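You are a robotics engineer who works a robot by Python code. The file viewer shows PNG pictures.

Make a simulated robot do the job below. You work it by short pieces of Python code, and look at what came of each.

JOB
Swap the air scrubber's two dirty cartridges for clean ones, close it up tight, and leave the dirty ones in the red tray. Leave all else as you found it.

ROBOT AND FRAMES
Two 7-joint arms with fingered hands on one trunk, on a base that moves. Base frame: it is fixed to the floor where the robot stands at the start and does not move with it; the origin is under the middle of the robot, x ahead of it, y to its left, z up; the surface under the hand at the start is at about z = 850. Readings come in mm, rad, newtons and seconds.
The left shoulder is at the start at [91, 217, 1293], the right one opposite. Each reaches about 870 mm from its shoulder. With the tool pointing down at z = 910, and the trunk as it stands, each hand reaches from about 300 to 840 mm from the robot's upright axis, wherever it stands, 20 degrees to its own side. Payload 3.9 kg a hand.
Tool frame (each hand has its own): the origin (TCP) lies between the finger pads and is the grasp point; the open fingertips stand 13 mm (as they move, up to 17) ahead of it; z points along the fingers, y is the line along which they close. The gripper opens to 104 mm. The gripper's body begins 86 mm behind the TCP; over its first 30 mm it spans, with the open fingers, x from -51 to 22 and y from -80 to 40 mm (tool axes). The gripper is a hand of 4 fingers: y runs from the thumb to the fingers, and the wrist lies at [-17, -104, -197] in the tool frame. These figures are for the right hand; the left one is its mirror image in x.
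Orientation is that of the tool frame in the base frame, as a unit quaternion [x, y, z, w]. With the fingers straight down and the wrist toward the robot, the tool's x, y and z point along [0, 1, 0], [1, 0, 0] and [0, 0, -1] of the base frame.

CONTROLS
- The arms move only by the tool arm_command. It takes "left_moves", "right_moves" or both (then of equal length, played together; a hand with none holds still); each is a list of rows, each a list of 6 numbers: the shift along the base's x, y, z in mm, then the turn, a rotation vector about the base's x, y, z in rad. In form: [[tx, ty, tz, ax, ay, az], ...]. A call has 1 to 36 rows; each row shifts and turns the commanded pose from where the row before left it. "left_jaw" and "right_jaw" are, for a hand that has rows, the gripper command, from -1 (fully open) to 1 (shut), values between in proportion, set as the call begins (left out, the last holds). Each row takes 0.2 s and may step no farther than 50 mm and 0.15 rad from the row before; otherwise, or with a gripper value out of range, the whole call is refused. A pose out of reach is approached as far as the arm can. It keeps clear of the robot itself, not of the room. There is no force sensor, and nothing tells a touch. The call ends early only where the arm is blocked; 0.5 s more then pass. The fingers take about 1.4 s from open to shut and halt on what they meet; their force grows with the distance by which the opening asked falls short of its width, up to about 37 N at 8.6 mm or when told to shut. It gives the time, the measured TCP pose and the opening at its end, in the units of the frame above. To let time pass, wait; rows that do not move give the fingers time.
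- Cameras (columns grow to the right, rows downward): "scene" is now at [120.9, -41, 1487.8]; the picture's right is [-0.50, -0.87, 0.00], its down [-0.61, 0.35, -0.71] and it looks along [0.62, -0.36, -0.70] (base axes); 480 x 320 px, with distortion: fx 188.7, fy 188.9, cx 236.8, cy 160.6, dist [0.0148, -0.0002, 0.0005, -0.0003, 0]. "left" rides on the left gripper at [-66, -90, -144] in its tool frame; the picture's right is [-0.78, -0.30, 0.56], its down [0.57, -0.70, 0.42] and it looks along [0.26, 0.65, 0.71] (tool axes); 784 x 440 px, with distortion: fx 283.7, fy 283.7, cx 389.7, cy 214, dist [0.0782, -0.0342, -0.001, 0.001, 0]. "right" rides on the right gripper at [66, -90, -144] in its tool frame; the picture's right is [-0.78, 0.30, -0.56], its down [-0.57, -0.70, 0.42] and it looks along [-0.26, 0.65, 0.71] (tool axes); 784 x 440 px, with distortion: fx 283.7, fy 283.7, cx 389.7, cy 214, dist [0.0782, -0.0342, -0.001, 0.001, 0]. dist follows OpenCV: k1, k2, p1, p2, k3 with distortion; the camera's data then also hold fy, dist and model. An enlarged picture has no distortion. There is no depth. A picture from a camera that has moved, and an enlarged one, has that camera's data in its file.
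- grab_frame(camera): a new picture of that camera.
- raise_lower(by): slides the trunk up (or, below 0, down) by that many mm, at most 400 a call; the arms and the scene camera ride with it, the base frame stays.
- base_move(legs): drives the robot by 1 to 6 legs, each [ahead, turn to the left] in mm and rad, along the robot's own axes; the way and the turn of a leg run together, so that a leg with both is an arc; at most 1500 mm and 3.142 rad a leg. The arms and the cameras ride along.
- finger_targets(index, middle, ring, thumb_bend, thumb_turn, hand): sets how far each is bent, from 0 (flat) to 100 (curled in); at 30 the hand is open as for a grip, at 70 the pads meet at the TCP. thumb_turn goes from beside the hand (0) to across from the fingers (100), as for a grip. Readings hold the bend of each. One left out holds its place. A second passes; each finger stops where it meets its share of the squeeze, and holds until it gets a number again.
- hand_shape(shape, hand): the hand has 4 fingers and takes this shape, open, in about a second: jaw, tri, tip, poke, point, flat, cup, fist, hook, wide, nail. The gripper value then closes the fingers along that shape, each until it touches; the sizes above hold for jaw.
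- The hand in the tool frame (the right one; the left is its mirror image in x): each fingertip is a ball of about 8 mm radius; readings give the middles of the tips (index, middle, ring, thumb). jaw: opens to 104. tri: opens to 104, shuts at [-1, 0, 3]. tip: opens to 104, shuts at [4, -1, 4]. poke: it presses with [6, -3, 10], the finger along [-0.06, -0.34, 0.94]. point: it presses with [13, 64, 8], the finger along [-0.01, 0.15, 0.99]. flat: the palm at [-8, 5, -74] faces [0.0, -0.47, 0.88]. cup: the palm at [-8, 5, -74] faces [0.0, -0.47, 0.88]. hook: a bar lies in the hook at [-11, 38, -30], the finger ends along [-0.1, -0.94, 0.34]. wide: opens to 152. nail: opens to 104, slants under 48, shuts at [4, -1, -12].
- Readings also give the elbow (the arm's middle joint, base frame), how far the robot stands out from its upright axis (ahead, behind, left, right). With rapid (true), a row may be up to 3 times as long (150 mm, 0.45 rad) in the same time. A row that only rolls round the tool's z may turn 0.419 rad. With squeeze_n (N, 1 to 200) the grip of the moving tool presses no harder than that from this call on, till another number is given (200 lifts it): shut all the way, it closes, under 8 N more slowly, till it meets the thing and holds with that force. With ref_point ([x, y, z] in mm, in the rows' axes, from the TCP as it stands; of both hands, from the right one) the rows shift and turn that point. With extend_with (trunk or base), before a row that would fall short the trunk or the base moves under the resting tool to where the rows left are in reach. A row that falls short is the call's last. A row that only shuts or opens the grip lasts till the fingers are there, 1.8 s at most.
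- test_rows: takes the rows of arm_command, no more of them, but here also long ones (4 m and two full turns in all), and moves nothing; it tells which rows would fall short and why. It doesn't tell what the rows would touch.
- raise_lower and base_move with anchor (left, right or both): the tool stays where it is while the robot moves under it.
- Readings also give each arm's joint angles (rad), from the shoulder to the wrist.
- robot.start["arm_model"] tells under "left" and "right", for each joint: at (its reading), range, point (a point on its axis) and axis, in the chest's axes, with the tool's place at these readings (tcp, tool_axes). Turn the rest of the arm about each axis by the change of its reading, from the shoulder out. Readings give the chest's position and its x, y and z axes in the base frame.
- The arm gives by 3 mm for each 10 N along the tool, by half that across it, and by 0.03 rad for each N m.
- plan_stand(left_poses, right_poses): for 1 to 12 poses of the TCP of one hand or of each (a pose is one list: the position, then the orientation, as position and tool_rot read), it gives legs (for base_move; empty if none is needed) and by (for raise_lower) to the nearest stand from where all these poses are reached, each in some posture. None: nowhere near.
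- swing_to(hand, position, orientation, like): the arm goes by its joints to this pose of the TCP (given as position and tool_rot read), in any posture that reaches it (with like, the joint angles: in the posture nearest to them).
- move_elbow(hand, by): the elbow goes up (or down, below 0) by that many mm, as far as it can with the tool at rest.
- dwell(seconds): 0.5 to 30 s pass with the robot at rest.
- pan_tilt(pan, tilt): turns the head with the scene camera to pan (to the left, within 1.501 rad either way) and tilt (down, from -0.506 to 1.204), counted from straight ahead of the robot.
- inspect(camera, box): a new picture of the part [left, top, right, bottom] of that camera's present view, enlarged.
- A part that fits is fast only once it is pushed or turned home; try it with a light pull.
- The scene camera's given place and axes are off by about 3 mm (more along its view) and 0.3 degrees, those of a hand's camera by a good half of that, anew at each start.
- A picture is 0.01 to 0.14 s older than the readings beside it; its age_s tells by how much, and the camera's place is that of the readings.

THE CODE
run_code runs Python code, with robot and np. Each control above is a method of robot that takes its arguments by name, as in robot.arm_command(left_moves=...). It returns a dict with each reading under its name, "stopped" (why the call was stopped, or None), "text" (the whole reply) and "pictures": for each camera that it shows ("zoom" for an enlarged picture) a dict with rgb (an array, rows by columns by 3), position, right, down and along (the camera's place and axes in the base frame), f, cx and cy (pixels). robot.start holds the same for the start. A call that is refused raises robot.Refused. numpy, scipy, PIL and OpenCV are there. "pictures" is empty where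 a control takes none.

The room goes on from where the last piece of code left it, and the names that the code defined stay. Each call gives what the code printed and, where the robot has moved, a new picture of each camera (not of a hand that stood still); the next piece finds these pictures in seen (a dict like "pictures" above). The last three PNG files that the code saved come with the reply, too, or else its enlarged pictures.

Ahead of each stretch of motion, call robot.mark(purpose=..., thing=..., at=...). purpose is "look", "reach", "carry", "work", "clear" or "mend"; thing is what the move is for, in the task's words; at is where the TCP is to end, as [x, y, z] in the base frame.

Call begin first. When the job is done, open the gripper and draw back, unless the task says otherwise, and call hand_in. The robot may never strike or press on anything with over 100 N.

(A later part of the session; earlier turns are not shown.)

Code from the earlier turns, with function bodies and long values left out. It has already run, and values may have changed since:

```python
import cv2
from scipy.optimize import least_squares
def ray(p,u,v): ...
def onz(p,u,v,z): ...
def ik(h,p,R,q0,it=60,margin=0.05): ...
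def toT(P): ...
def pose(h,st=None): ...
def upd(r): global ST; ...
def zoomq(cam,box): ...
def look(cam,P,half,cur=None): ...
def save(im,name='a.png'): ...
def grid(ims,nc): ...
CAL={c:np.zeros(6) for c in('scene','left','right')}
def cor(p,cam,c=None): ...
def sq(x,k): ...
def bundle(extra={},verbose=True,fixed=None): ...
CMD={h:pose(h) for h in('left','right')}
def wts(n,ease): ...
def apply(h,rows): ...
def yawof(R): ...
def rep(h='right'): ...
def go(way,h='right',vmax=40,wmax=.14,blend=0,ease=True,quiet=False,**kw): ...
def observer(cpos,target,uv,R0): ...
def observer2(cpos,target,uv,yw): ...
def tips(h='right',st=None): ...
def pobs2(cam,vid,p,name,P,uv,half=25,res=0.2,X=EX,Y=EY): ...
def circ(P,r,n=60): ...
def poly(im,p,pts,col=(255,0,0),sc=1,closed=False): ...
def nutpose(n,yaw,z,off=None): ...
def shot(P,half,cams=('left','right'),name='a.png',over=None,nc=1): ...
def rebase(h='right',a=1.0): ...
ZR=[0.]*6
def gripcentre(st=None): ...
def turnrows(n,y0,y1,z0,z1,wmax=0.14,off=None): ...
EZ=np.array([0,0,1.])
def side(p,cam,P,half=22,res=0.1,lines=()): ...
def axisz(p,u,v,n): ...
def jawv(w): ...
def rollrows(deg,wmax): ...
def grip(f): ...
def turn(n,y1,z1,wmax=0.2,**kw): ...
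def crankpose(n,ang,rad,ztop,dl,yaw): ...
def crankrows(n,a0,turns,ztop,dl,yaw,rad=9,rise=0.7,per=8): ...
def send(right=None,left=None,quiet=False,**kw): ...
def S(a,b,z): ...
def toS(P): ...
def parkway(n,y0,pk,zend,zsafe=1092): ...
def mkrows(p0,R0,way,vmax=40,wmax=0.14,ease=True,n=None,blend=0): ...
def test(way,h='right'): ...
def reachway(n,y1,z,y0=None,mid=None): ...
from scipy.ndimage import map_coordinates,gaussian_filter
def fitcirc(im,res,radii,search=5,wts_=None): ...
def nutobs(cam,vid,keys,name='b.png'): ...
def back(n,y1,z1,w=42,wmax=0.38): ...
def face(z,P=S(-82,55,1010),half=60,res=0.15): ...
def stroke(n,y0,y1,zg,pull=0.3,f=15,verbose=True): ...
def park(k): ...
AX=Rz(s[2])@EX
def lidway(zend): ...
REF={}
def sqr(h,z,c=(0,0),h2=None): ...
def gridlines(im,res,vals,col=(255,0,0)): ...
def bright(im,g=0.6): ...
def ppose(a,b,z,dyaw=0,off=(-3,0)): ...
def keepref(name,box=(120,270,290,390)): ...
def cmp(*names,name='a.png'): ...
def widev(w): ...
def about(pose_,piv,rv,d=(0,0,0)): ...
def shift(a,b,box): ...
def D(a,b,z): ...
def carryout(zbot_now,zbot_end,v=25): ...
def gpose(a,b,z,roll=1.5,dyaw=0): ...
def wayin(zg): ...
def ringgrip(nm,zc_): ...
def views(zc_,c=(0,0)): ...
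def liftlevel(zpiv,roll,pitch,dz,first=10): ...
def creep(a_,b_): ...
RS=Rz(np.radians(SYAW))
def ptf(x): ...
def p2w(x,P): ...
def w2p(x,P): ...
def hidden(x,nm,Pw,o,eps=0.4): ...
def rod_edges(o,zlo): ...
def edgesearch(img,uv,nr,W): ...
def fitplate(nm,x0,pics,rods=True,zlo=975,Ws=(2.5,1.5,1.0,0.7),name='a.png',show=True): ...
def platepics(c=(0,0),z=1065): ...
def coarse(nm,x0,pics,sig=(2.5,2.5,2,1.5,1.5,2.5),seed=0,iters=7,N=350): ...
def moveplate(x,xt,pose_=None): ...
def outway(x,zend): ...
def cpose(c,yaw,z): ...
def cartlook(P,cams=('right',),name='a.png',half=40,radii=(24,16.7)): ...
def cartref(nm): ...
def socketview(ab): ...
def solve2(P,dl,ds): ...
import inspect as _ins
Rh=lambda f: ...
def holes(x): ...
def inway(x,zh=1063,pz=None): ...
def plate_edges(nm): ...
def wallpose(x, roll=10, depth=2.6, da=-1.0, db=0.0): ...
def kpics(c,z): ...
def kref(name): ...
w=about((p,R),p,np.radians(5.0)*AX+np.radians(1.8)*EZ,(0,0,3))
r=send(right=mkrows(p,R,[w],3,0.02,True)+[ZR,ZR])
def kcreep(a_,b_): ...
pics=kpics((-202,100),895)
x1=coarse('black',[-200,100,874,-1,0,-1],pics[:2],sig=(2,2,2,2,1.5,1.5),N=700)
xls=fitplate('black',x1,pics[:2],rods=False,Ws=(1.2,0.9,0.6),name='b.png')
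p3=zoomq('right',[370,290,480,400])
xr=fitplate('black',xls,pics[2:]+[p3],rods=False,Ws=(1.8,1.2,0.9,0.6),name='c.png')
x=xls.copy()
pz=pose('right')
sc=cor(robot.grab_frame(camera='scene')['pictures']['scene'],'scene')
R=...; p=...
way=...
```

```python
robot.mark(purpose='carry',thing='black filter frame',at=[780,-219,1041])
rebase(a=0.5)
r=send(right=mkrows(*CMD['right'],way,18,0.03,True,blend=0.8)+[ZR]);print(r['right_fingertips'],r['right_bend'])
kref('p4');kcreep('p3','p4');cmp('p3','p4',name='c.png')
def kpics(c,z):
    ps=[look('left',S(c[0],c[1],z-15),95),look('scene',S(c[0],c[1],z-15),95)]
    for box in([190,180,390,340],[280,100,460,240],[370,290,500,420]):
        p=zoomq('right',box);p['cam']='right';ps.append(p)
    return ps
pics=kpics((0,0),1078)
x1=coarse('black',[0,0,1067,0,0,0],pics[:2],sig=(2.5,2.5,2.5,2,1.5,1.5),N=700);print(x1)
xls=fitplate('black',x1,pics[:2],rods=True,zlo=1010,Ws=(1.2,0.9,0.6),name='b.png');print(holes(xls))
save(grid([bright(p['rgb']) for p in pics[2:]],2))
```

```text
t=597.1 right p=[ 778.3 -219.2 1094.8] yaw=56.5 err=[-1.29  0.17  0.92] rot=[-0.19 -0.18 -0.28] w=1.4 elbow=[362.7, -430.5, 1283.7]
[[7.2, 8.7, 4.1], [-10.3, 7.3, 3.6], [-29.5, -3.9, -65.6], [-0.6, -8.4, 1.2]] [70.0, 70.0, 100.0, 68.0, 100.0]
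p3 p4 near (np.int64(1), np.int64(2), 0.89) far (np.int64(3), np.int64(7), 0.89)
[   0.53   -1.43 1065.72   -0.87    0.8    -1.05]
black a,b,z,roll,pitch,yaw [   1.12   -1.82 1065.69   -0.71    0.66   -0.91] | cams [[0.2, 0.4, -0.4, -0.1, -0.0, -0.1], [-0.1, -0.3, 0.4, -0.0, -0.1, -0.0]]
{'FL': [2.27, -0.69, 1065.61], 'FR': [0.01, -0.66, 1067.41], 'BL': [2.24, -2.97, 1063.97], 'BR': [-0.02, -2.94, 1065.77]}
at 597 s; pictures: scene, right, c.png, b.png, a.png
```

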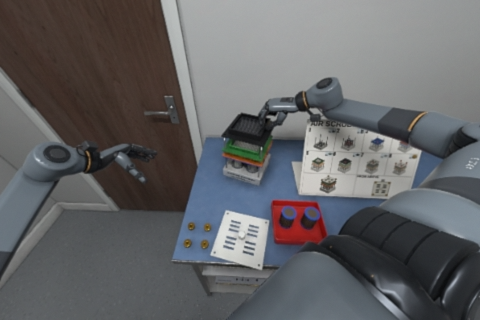

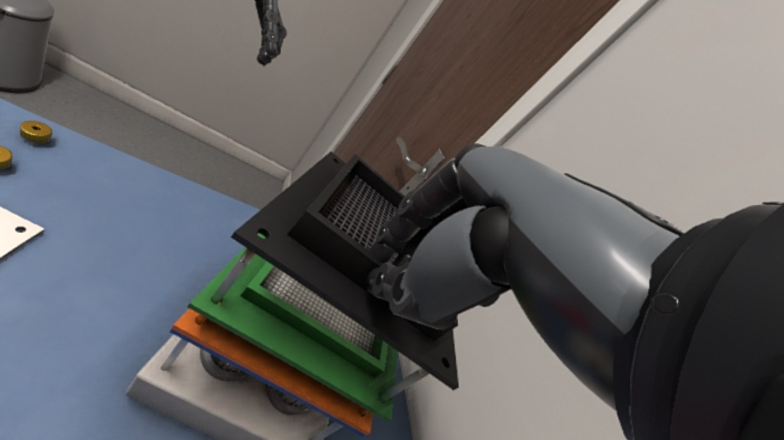

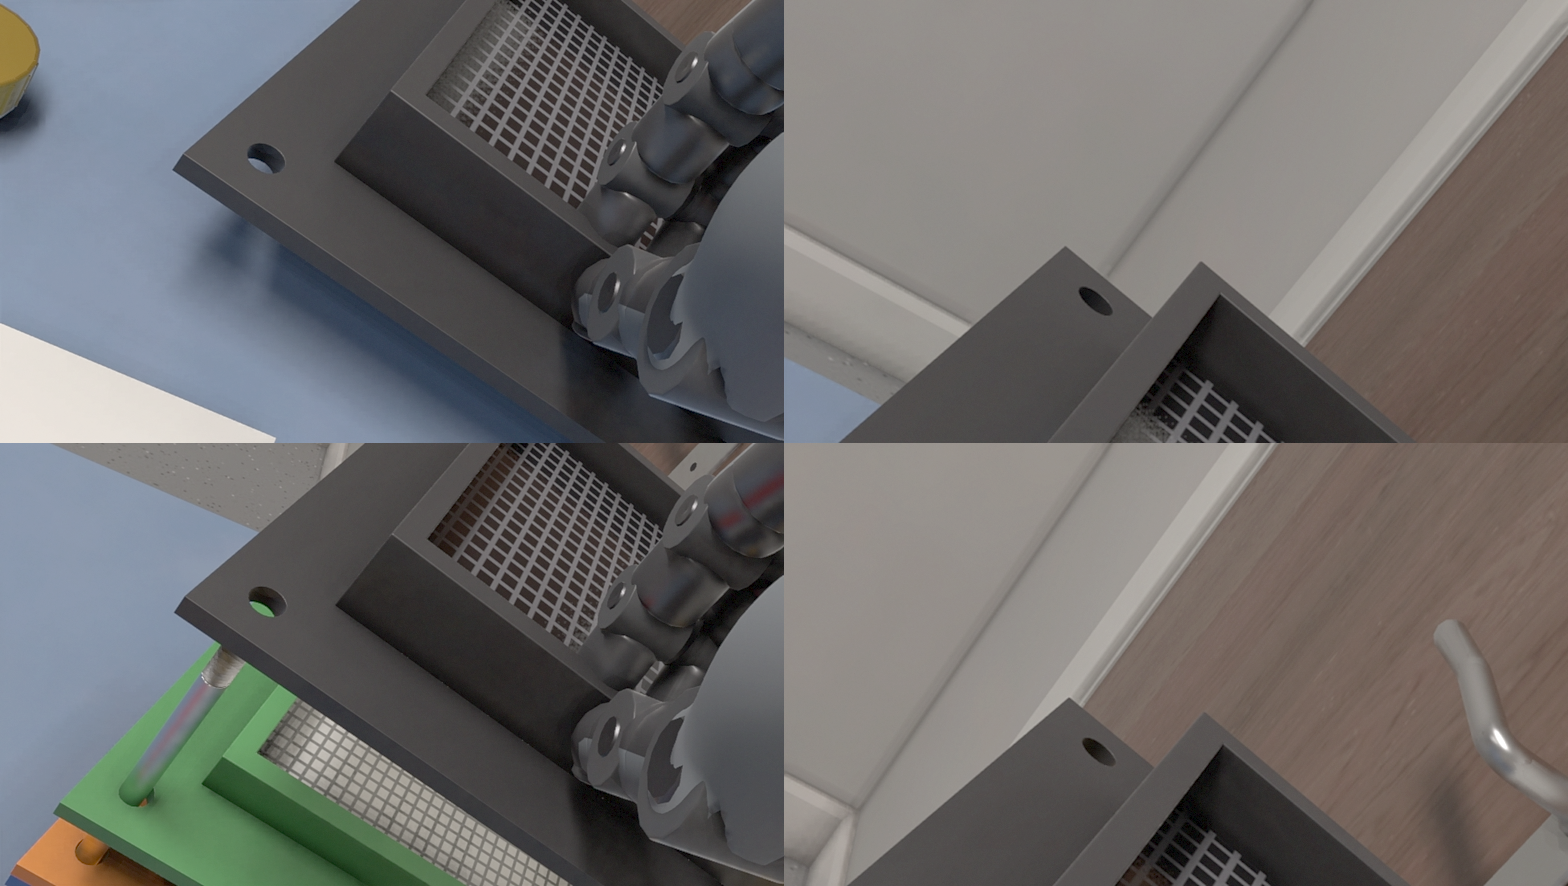

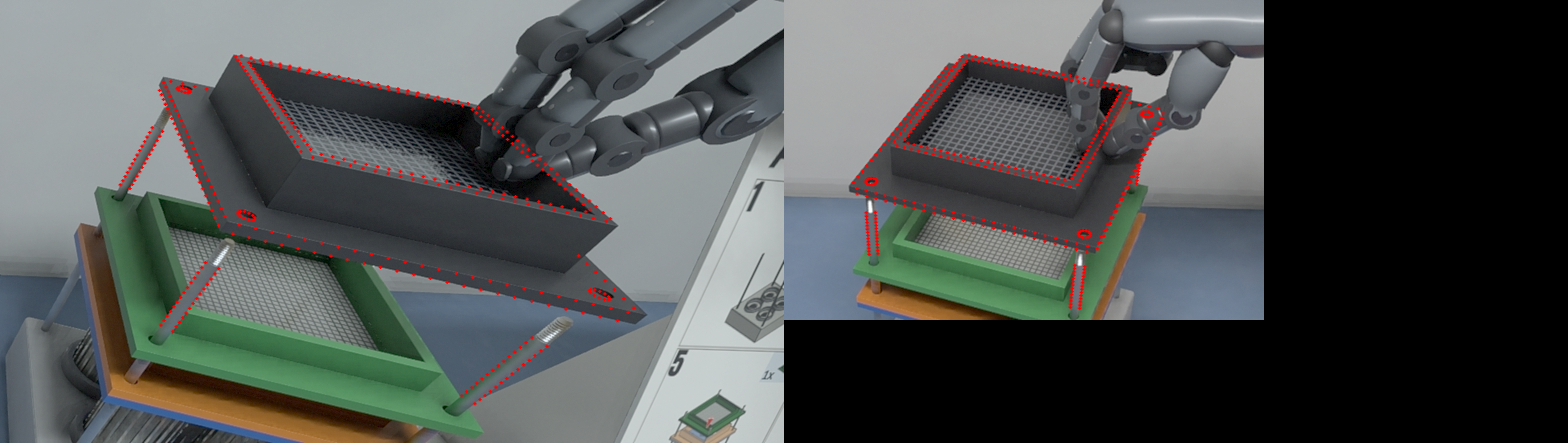

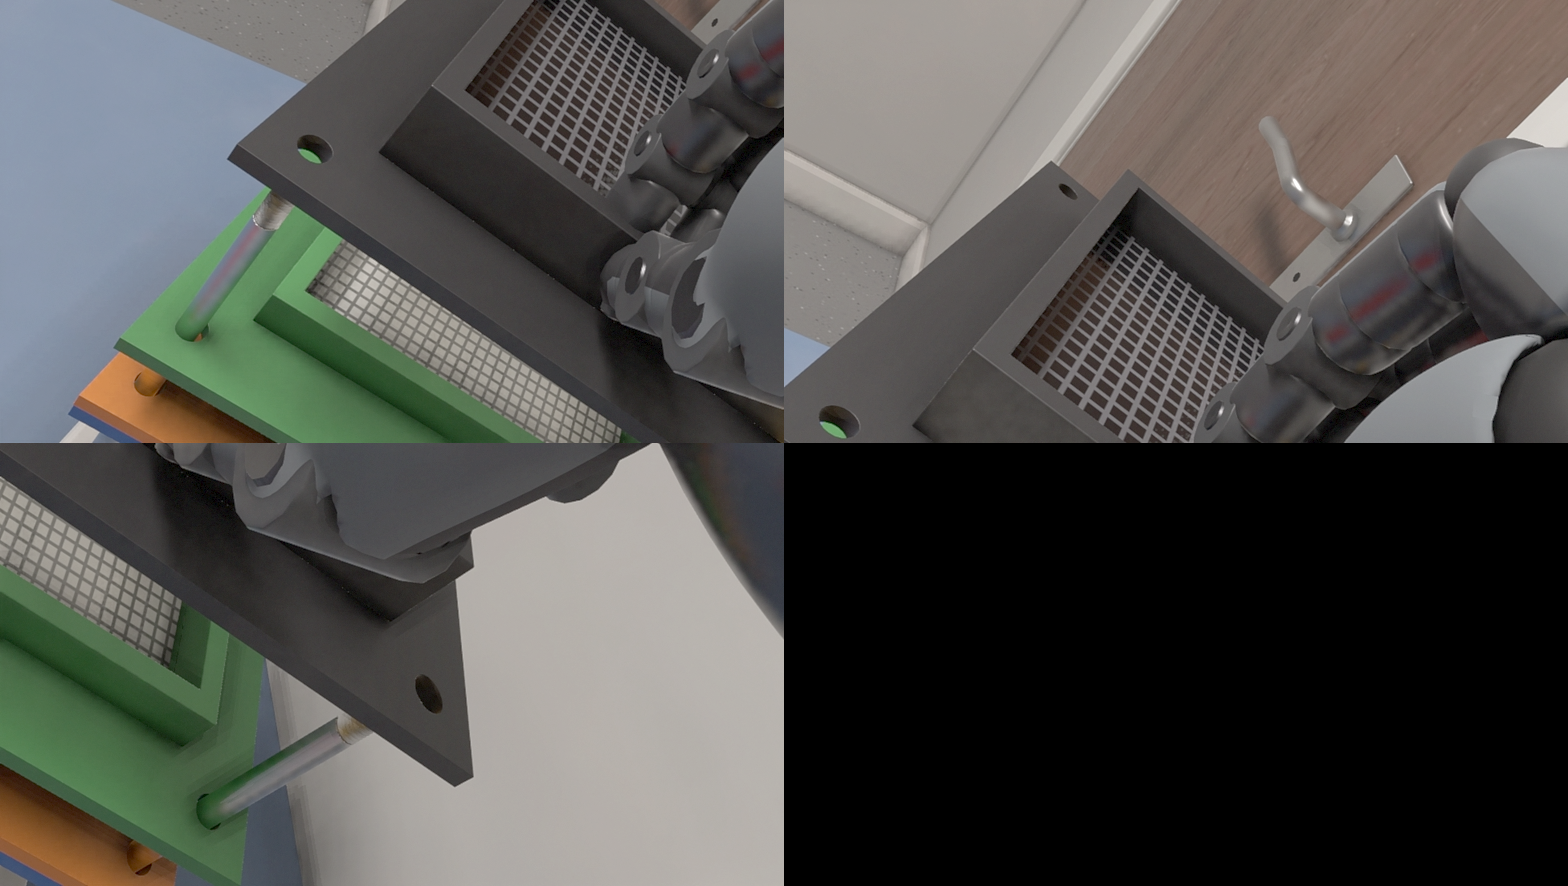

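```python
def fit2(nm,x0,pics,ref='green',xref=(0.2,0.3,997.3,0,0,0),zlo=1008,Ws=(1.5,1.1,0.8,0.6),c0=None,name='a.png',show=True,lockplate=0):
    cams=['left','scene','right'];Pm,Tm=plate_edges(nm);Pg,Tg=plate_edges(ref);xref=np.array(xref,float)
    x=np.r_[x0,xref,np.zeros(18)].astype(float)
    if c0 is not None: x[12:]=c0
    sg0=np.r_[[.5]*3,[.002]*3,[.5]*3,[.002]*3,[2]*3,[.005]*3]
    imgs=[gaussian_filter(bright(p['rgb']).astype(float),(0.8,0.8,0)) for p in pics]
    def cam(i,x):
        k=cams.index(pics[i]['cam']);return cor(pics[i],pics[i]['cam'],CAL[pics[i]['cam']]+x[12+6*k:18+6*k])
    def pj(q,P):
        c=(P-q['position'])@np.array([q['right'],q['down'],q['along']]).T;return c[:,:2]/c[:,2:]*q['f']+[q['cx'],q['cy']],c[:,2]
    def W_(kind,P0,x): return p2w(x[:6],P0) if kind=='p' else p2w(x[6:12],P0) if kind=='g' else P0
    def sets(q,x):
        Pr,Tr=rod_edges(q['position'],zlo)
        return [('p',Pm,Tm@ptf(x[:6]).T@RS.T),('g',Pg,Tg@RS.T),('r',Pr,Tr)]
    def vis(q,x,Pw): return ~hidden(x[:6],nm,Pw,q['position'])&~hidden(x[6:12],ref,Pw,q['position'])
    for it,W in enumerate(Ws):
        data=[]
        for i in range(len(pics)):
            q=cam(i,x);H,Wd=imgs[i].shape[:2]
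            for kind,P0,Tw in sets(q,x):
                if it<lockplate and kind=='p': continue
                Pw=W_(kind,P0,x)
                uv,dep=pj(q,Pw);t=pj(q,Pw+0.1*Tw)[0]-uv;t/=np.linalg.norm(t,axis=1)[:,None];nr=np.c_[-t[:,1],t[:,0]]
                ok=(uv[:,0]>4)&(uv[:,0]<Wd-5)&(uv[:,1]>4)&(uv[:,1]<H-5)&(dep>20)&vis(q,x,Pw)
                if ok.sum()<2: continue
                ppm=q['f']/np.median(dep[ok]);s_,g=edgesearch(imgs[i],uv[ok],nr[ok],max(2.5,W*ppm));gd=g>2.0
                data.append((i,kind,P0[ok][gd],(uv[ok]+s_[:,None]*nr[ok])[gd],nr[ok][gd],min(ppm,4)*0.3))
        def f(x):
            r=[];qs=[cam(i,x) for i in range(len(pics))]
            for i,kind,P0,tg,nr,sg in data:
                e=((pj(qs[i],W_(kind,P0,x))[0]-tg)*nr).sum(1)/sg/max(1,W)
                r.append(np.sign(e)*np.sqrt(np.log1p(e*e))*0.6)
            r.append(x[12:]/sg0);r.append((x[:6]-x0)/10);r.append((x[6:12]-xref)/np.array([.4,.4,.3,.1,.1,.25]));return np.concatenate(r)
        x=least_squares(f,x,x_scale=np.r_[np.ones(12),np.tile([1,1,1,.002,.002,.002],3)],max_nfev=20).x
    if show:
        out=[]
        for i in range(len(pics)):
            q=cam(i,x);im=bright(pics[i]['rgb']).copy()
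            Pw=np.vstack([W_(k,P0,x) for k,P0,_ in sets(q,x)]);uv,dep=pj(q,Pw)
            for u in uv[vis(q,x,Pw)&(dep>20)]:
                if abs(u).max()<3000: cv2.circle(im,(int(u[0]*16),int(u[1]*16)),16,(255,0,0),-1,cv2.LINE_AA,4)
            out.append(im)
        save(grid(out,2),name)
    global LASTC;LASTC=x[12:].copy()
    print(nm,x[:6],'ref',x[6:12],'| cams',[np.r_[x[12+6*i:15+6*i],np.degrees(x[15+6*i:18+6*i])].round(1).tolist() for i in range(3)])
    return x[:6]
x=fit2('black',xls,pics,Ws=(3,2,1.2,1.3,1.0,0.8,0.6),lockplate=3);print(holes(x))
```

```text
black [   0.49   -1.42 1066.88   -0.55    0.71   -0.72] ref [  0.66   0.51 997.08  -0.12  -0.12  -0.11] | cams [[0.5, -0.1, -0.8, -0.1, -0.0, -0.1], [-0.1, -0.4, 0.7, -0.1, -0.1, 0.1], [0.4, -0.6, -1.6, -0.1, -0.2, -0.1]]
{'FL': [1.4, -0.52, 1067.06], 'FR': [-0.39, -0.51, 1068.46], 'BL': [1.38, -2.33, 1065.3], 'BR': [-0.41, -2.32, 1066.7]}
at 597 s; pictures: a.png
```

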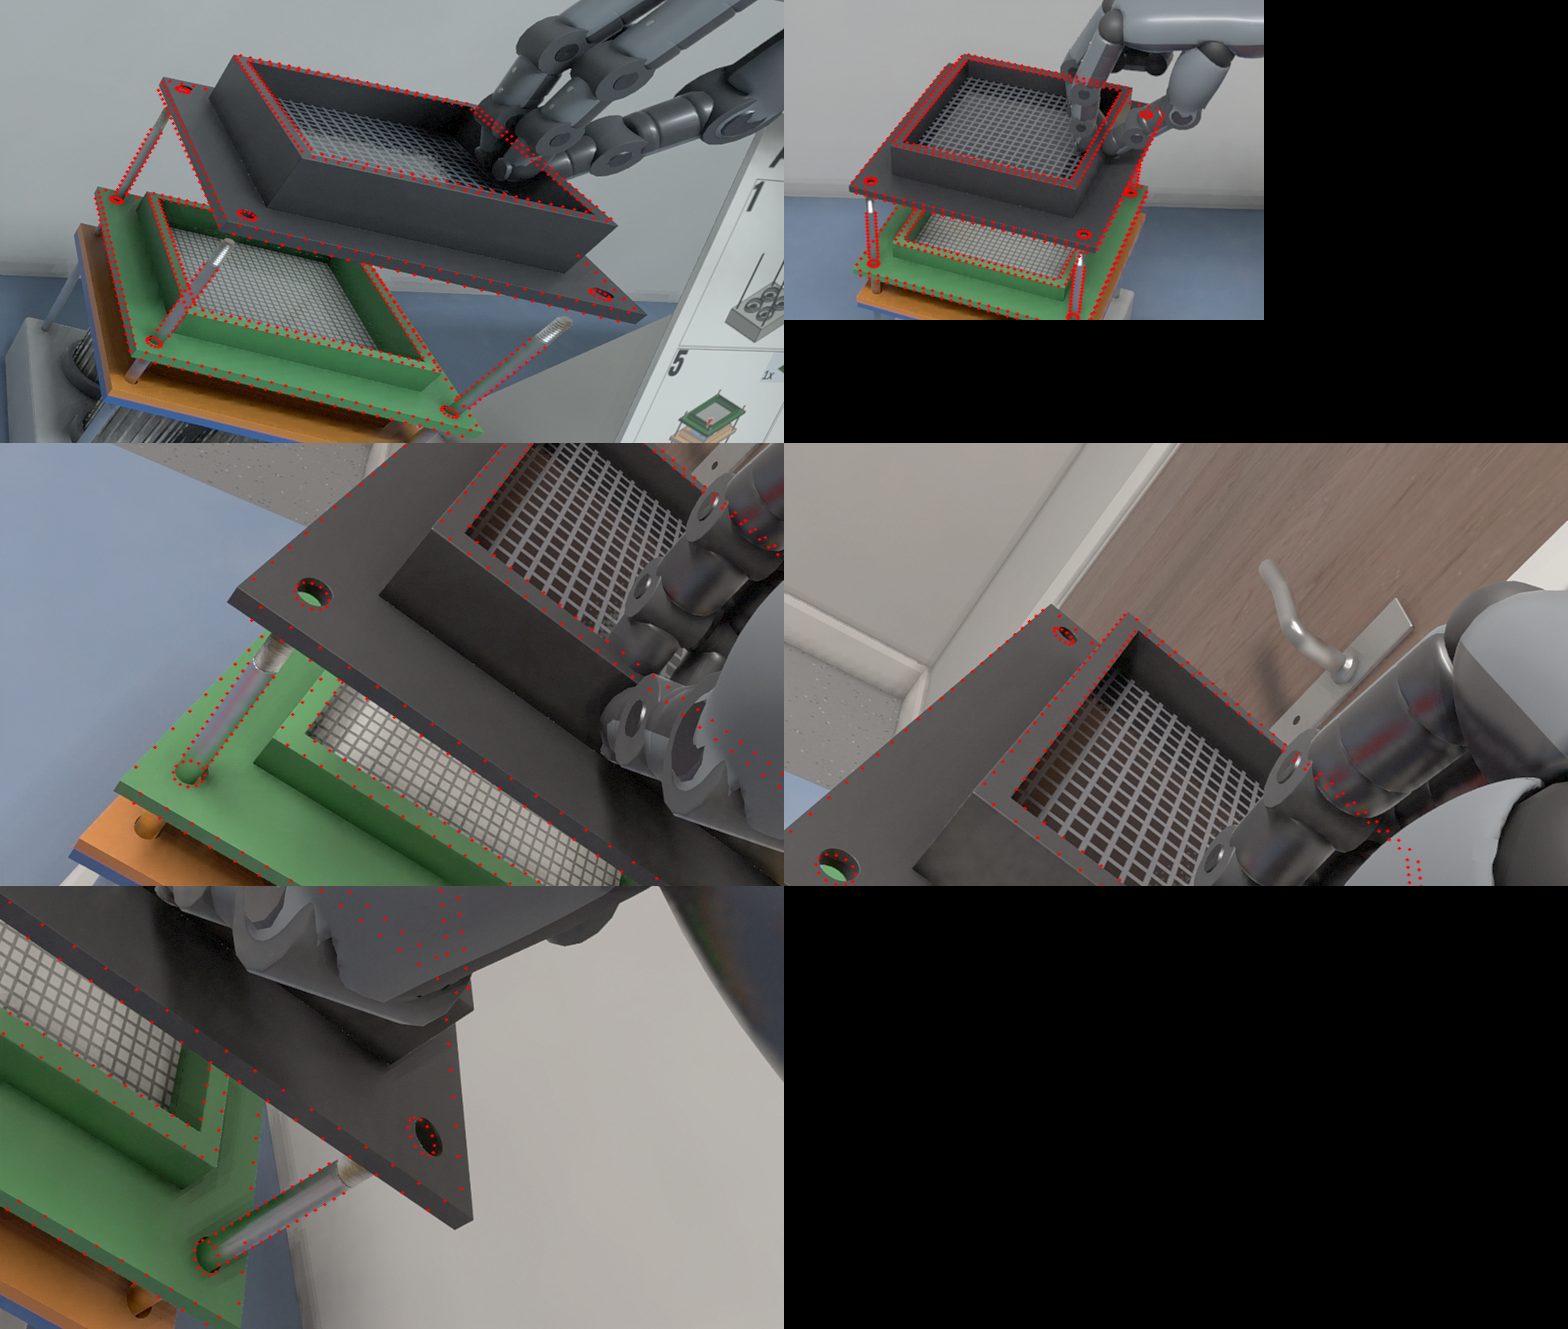

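```python
xt=[0,0,1062.2,-0.5,0,0]
w=moveplate(x,xt)
r=send(right=mkrows(*CMD['right'],[w],3,0.012,False)+[ZR,ZR])
kref('p5');kcreep('p4','p5')
pics=kpics((0,0),1074)
x1=coarse('black',xt,pics[:2],sig=(1.2,1.2,1.2,0.8,0.8,0.8),N=500);print(x1)
x=fit2('black',x1,pics,c0=LASTC,Ws=(2,1.2,1.5,1.2,0.9,0.7,0.6),lockplate=2);print(holes(x))
```

```text
t=597.9 right p=[ 779.4 -219.2 1088.3] yaw=57.6 err=[-0.97 -0.98 -0.84] rot=[ 0.11 -0.08 -0.13] w=1.4 elbow=[364.2, -427.5, 1281.6]
p4 p5 near (np.int64(0), np.int64(0), 0.98) far (np.int64(0), np.int64(-3), 0.99)
[  -0.4    -0.21 1061.04   -0.47    0.24   -0.07]
black [  -0.72   -0.15 1062.36   -0.18    0.23    0.29] ref [  0.67   0.52 997.09  -0.12  -0.1   -0.05] | cams [[0.4, -0.2, -0.8, -0.1, -0.0, -0.1], [-0.1, -0.4, 0.7, -0.1, -0.1, 0.1], [0.4, -0.5, -0.2, -0.1, -0.2, -0.0]]
{'FL': [-1.09, -0.52, 1062.43], 'FR': [-0.35, -0.51, 1062.87], 'BL': [-1.09, 0.22, 1061.85], 'BR': [-0.36, 0.22, 1062.3]}
at 598 s; pictures: scene, right, a.png
```

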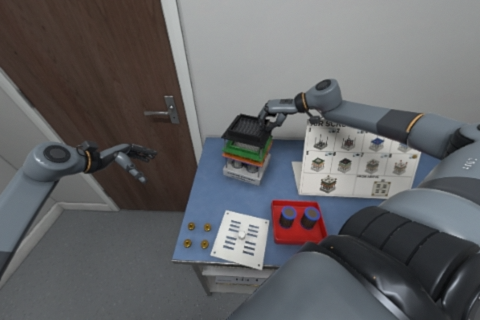

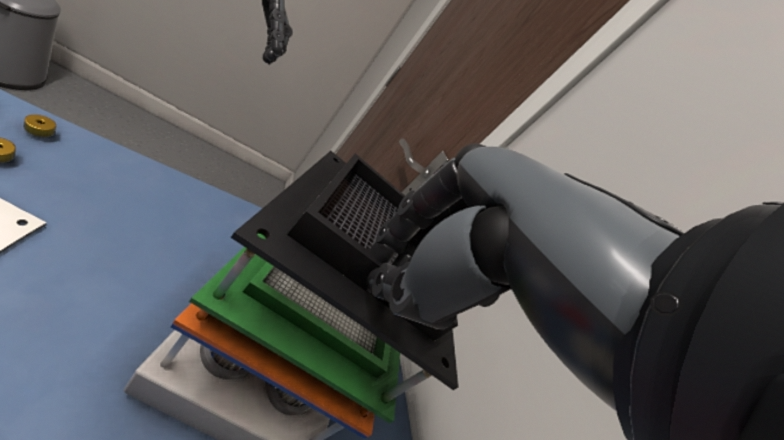

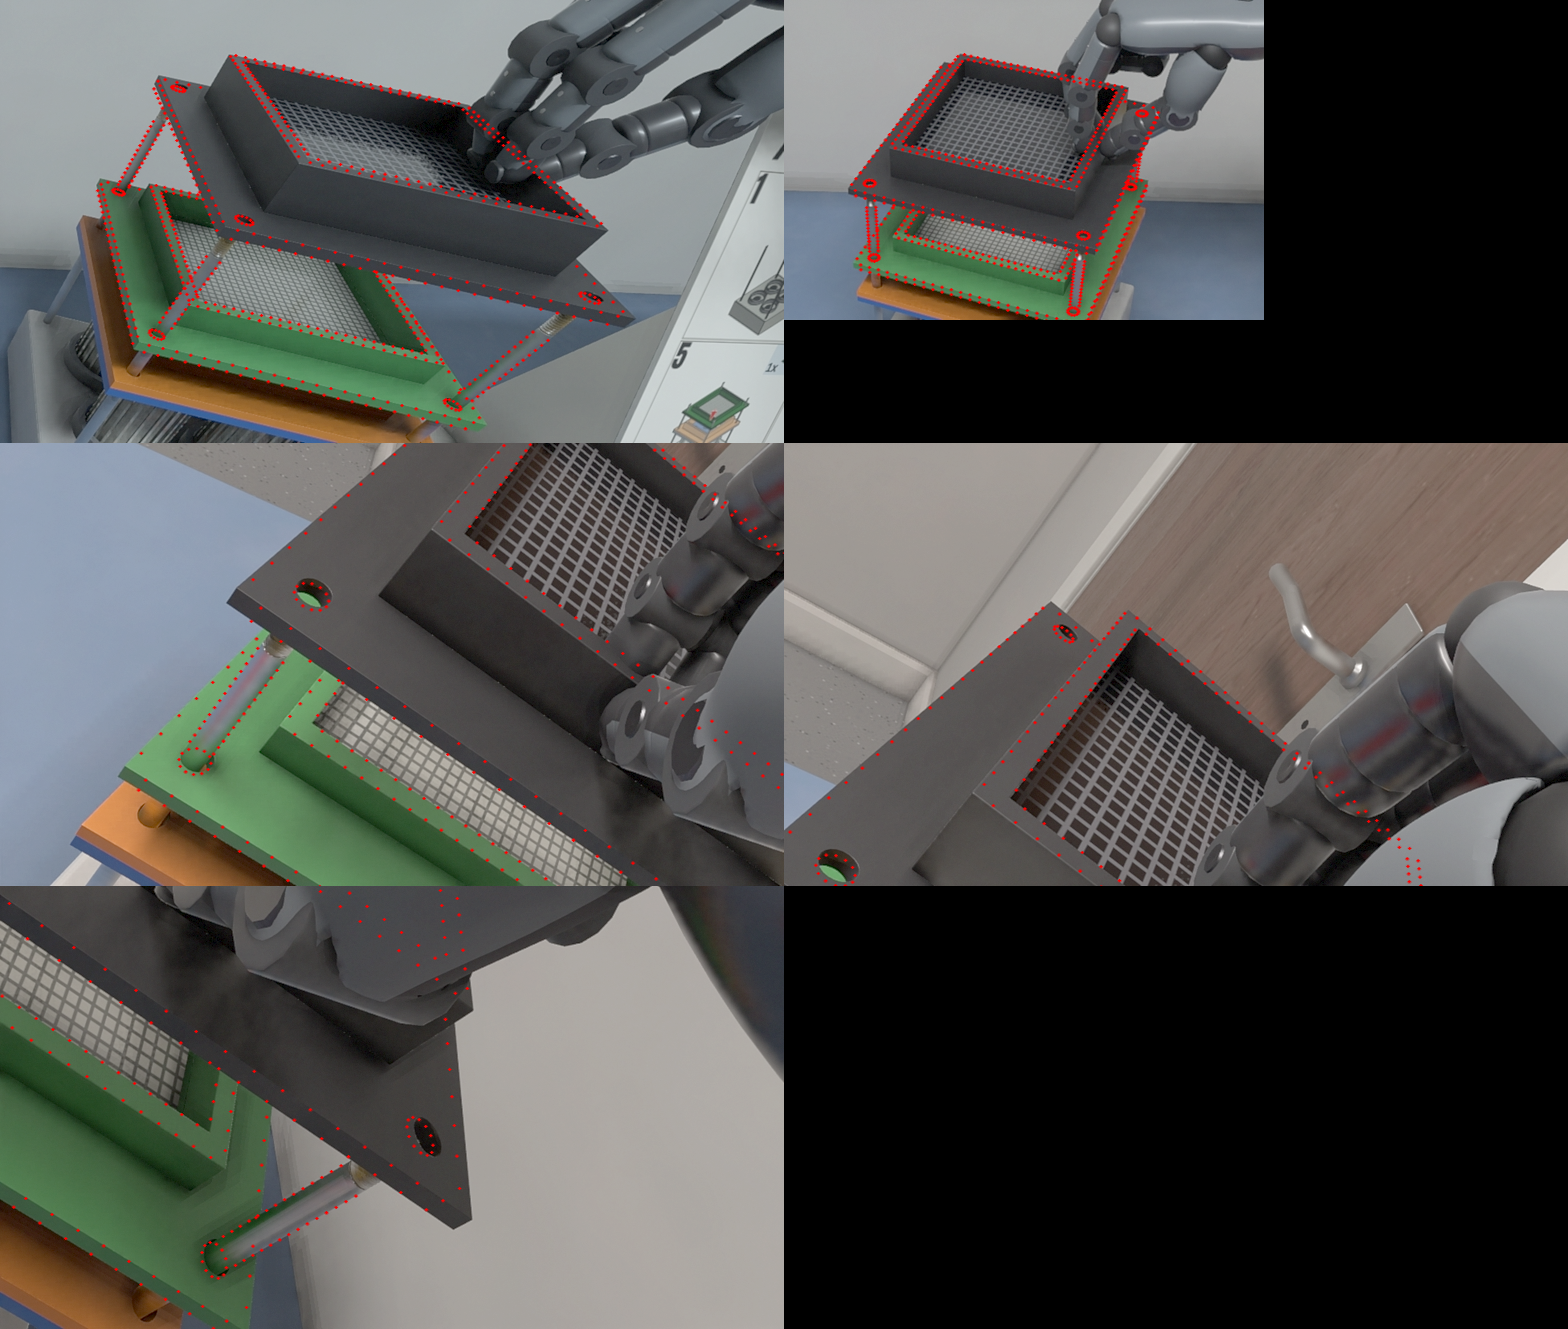

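```python
xa=np.array([-0.6,-0.18,1061.8,-0.3,0.23,0.15])
w1=moveplate(xa,[0,0,1060.3,-0.6,0,0]);w2=(w1[0]+[0,0,-7.5],w1[1],2)
r=send(right=mkrows(*CMD['right'],[w1+(1.0,),w2],2,0.01,False)+[ZR,ZR])
kref('p6');kcreep('p5','p6');print(r['right_fingertips'])
pics=kpics((0,0),1066)
x1=coarse('black',[0,0,1053,-0.5,0,0],pics[:2],sig=(1,1,2,1.8,1.5,0.8),N=600);print(x1)
x=fit2('black',x1,pics,c0=LASTC,Ws=(2,1.2,1.5,1.2,0.9,0.7,0.6),lockplate=2);print(holes(x))
```

```text
t=599.7 right p=[ 781.9 -218.4 1079.8] yaw=57.5 err=[ 1.07 -0.24 -0.65] rot=[ 0.15  0.05 -0.07] w=0.9 elbow=[363.8, -426.5, 1275.8]
p5 p6 near (np.int64(-1), np.int64(1), 0.97) far (np.int64(-2), np.int64(0), 0.99)
[[7.2, 8.7, 4.1], [-10.3, 7.3, 3.6], [-29.5, -3.9, -65.6], [0.5, -8.2, 1.9]]
[   0.87    0.37 1051.51   -0.62   -0.1     0.23]
black [   0.17    0.27 1053.17   -0.39   -0.01    0.41] ref [  0.64   0.48 997.13  -0.14  -0.09  -0.03] | cams [[0.4, -0.2, -0.9, -0.1, -0.0, -0.1], [-0.1, -0.3, 0.9, -0.1, -0.1, 0.1], [0.4, -0.4, -0.3, -0.1, -0.2, -0.1]]
{'FL': [-0.34, -0.25, 1052.67], 'FR': [0.69, -0.24, 1053.64], 'BL': [-0.35, 0.78, 1052.7], 'BR': [0.69, 0.79, 1053.67]}
at 600 s; pictures: scene, right, a.png
```

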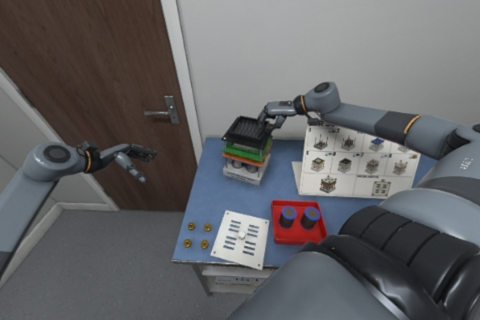

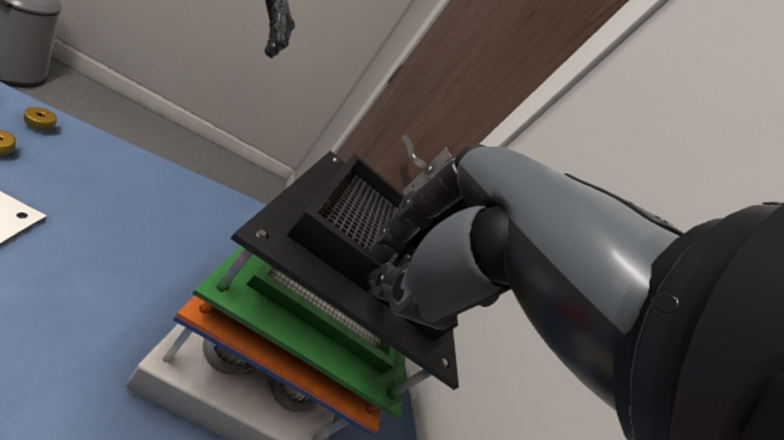

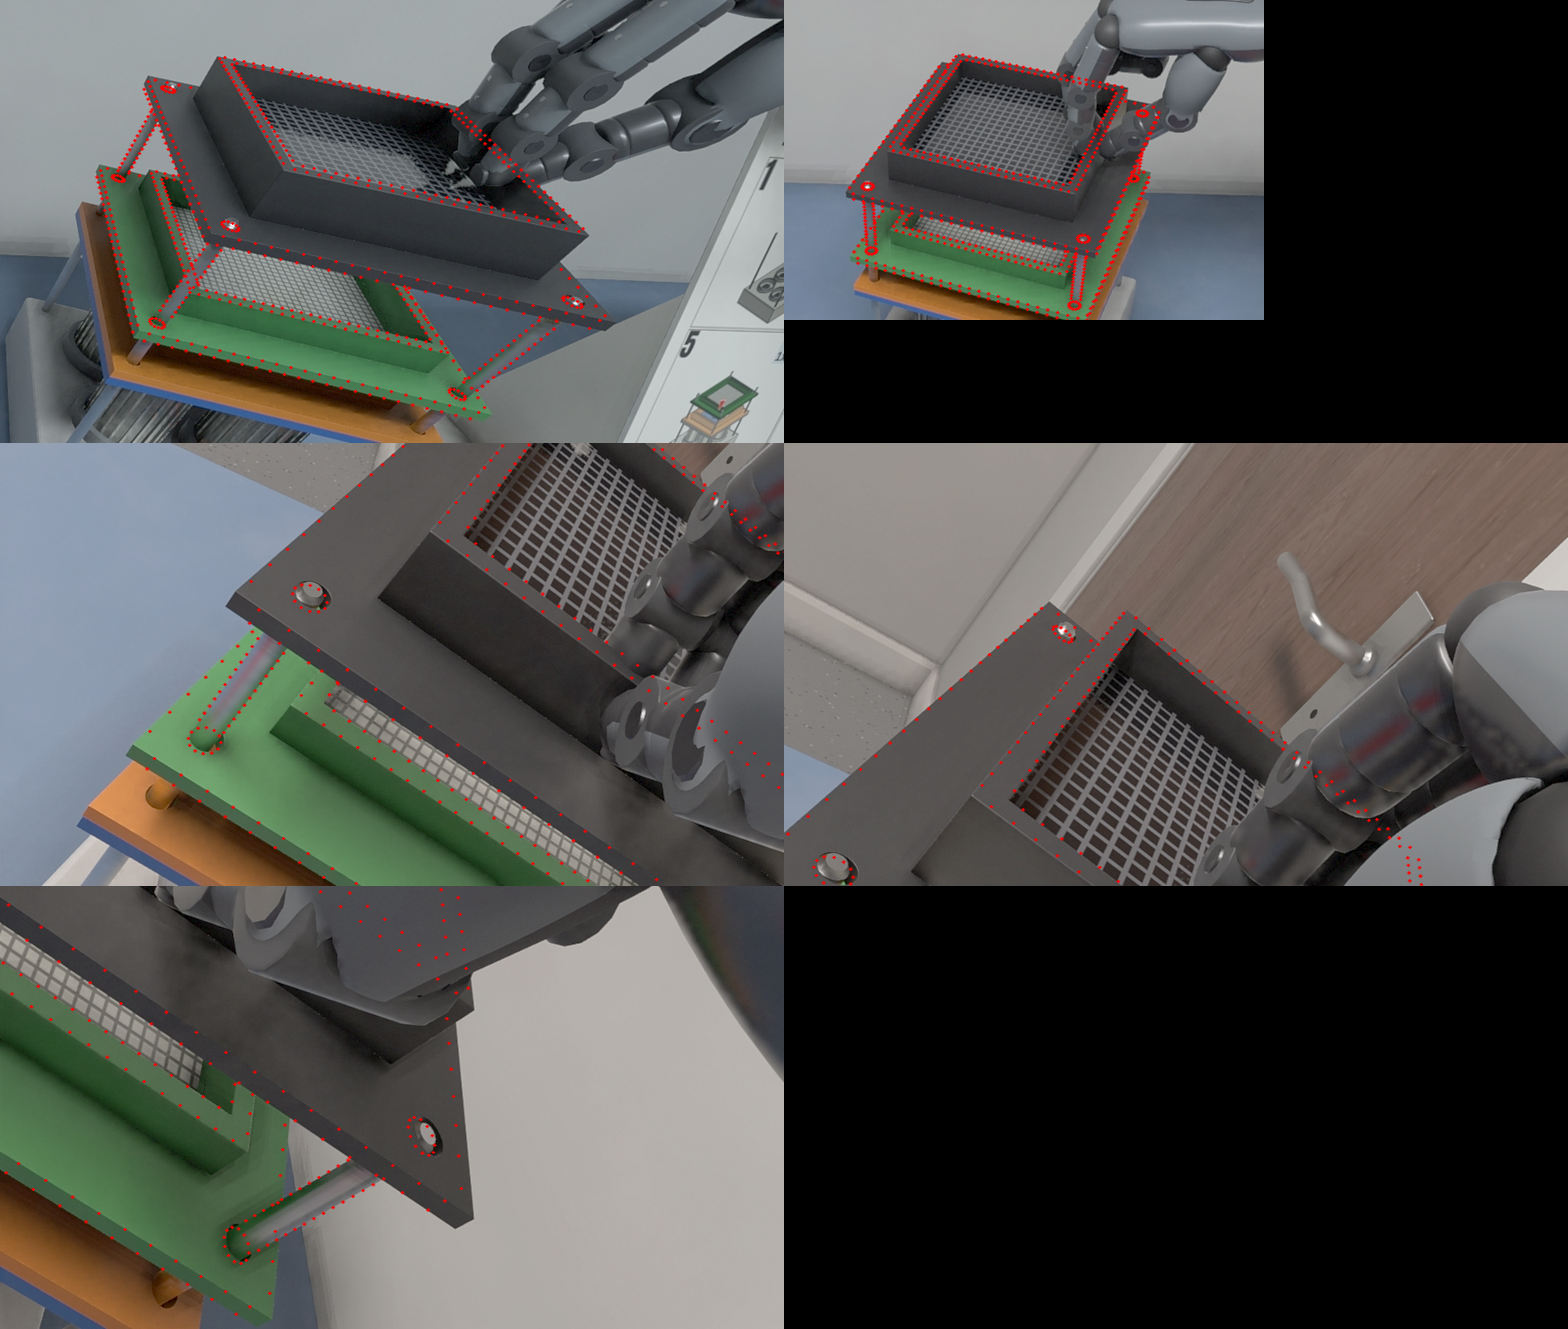

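```python
p,R=CMD['right']
w=(p+D(-0.7,-0.3,-3),R);w2=(p+D(-0.7,-0.3,-13),R)
r=send(right=mkrows(p,R,[w,w2],3,0.01,False)+[ZR,ZR])
kref('p7');kcreep('p6','p7');print(r['right_fingertips'])
pics=kpics((0,0),1055)
x1=coarse('black',[0,0,1040,-0.5,0,0],pics[:2],sig=(1,1,2,1.8,1.5,0.8),N=600);print(x1)
x=fit2('black',x1,pics[:3],c0=LASTC,Ws=(2,1.2,1.5,1.2,0.9,0.7,0.6),lockplate=2);print(holes(x))
```

```text
t=601.5 right p=[ 780.  -216.8 1068.4] yaw=57.5 err=[-0.09  1.18  0.95] rot=[ 0.15  0.05 -0.07] w=1.4 elbow=[362.6, -429.4, 1269.3]
p6 p7 near (np.int64(0), np.int64(1), 0.99) far (np.int64(0), np.int64(2), 0.98)
[[7.2, 8.7, 4.1], [-10.3, 7.3, 3.6], [-29.5, -3.9, -65.6], [0.5, -8.2, 1.9]]
[  -0.88    0.46 1039.36   -0.56   -0.36    0.21]
black [  -0.73    0.2  1041.01   -0.35   -0.4     0.27] ref [  0.64   0.33 997.06  -0.14   0.04  -0.01] | cams [[0.3, -0.0, -1.0, -0.1, -0.1, -0.1], [-0.1, -0.2, 0.5, -0.1, -0.1, 0.1], [0.8, -0.4, -1.3, -0.1, -0.2, 0.1]]
{'FL': [-1.07, -0.15, 1040.06], 'FR': [-0.38, -0.15, 1040.96], 'BL': [-1.07, 0.54, 1041.06], 'BR': [-0.39, 0.54, 1041.96]}
at 602 s; pictures: scene, right, a.png
```

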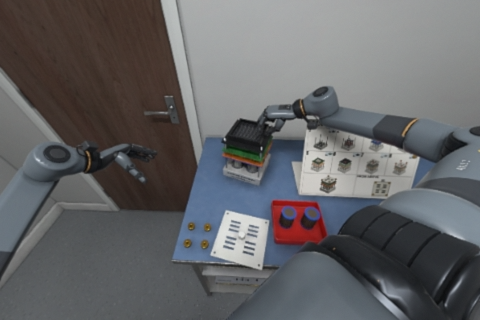

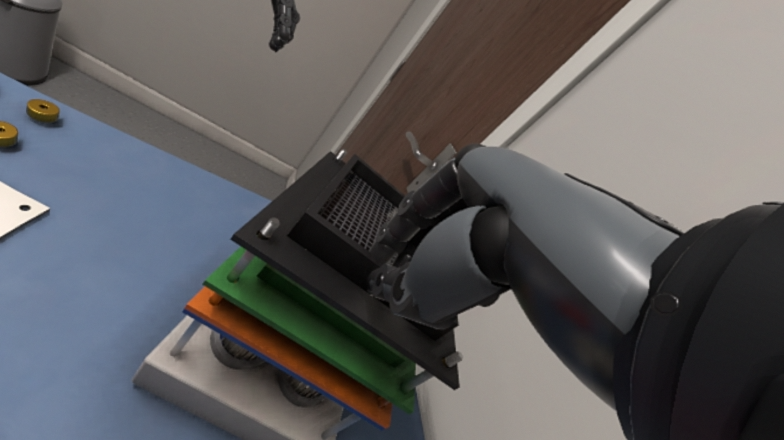

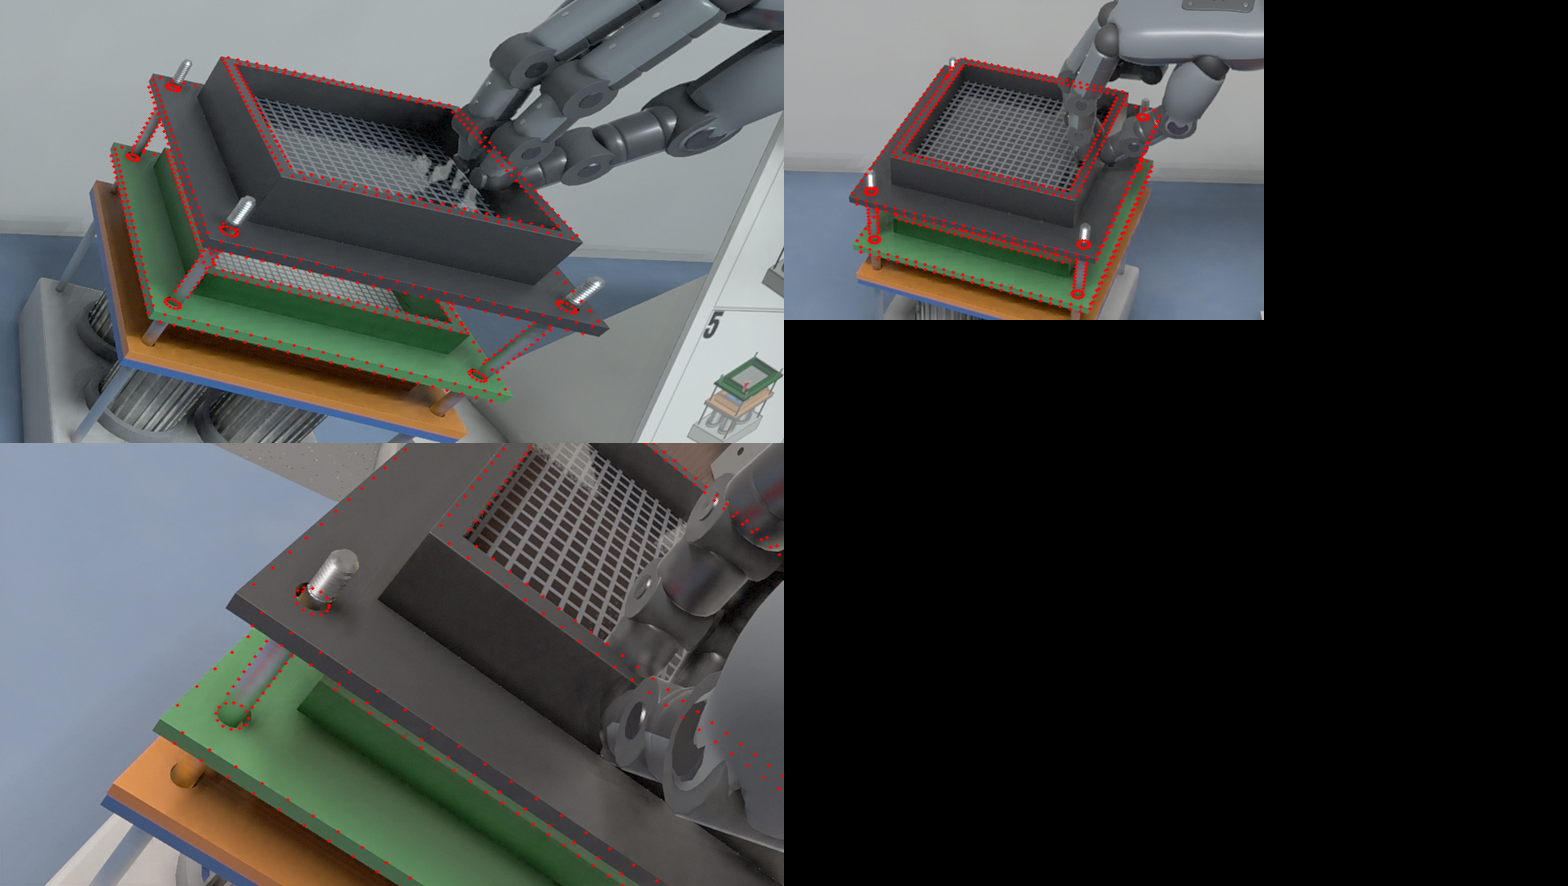

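```python
p,R=CMD['right']
w=(p+D(0.6,-0.2,-3),R);w2=(p+D(0.6,-0.2,-13),R)
r=send(right=mkrows(p,R,[w,w2],3.3,0.01,False)+[ZR])
kref('p8');kcreep('p7','p8');print(r['right_fingertips'])
pics=kpics((0,0),1043)
x1=coarse('black',[0,0,1027,-0.5,0,0],pics[:2],sig=(1,1,2,1.8,1.5,0.8),N=600);print(x1)
x=fit2('black',x1,pics[:3],c0=LASTC,Ws=(2,1.2,1.5,1.2,0.9,0.7,0.6),lockplate=2);print(holes(x))
```

```text
t=602.6 right p=[ 779.9 -218.1 1054.9] yaw=57.5 err=[-0.55  0.4   0.45] rot=[ 0.15  0.05 -0.07] w=1.4 elbow=[365.9, -429.3, 1262.7]
p7 p8 near (np.int64(0), np.int64(1), 0.96) far (np.int64(-1), np.int64(1), 0.99)
[[7.2, 8.7, 4.1], [-10.3, 7.3, 3.6], [-29.5, -3.9, -65.6], [0.5, -8.2, 1.9]]
[  -0.66    0.51 1026.52   -0.79   -0.56   -0.03]
black [  -0.71   -0.07 1028.02   -0.58   -0.67   -0.04] ref [  0.29   0.36 997.17  -0.09   0.06  -0.14] | cams [[0.2, 0.0, -0.8, -0.1, -0.1, -0.1], [-0.2, -0.3, 0.7, -0.1, -0.1, -0.0], [0.4, -1.0, -1.4, 0.1, -0.2, -0.0]]
{'FL': [-0.65, -0.03, 1026.46], 'FR': [-0.75, -0.03, 1027.9], 'BL': [-0.66, -0.11, 1028.13], 'BR': [-0.76, -0.11, 1029.57]}
at 603 s; pictures: scene, right, a.png
```

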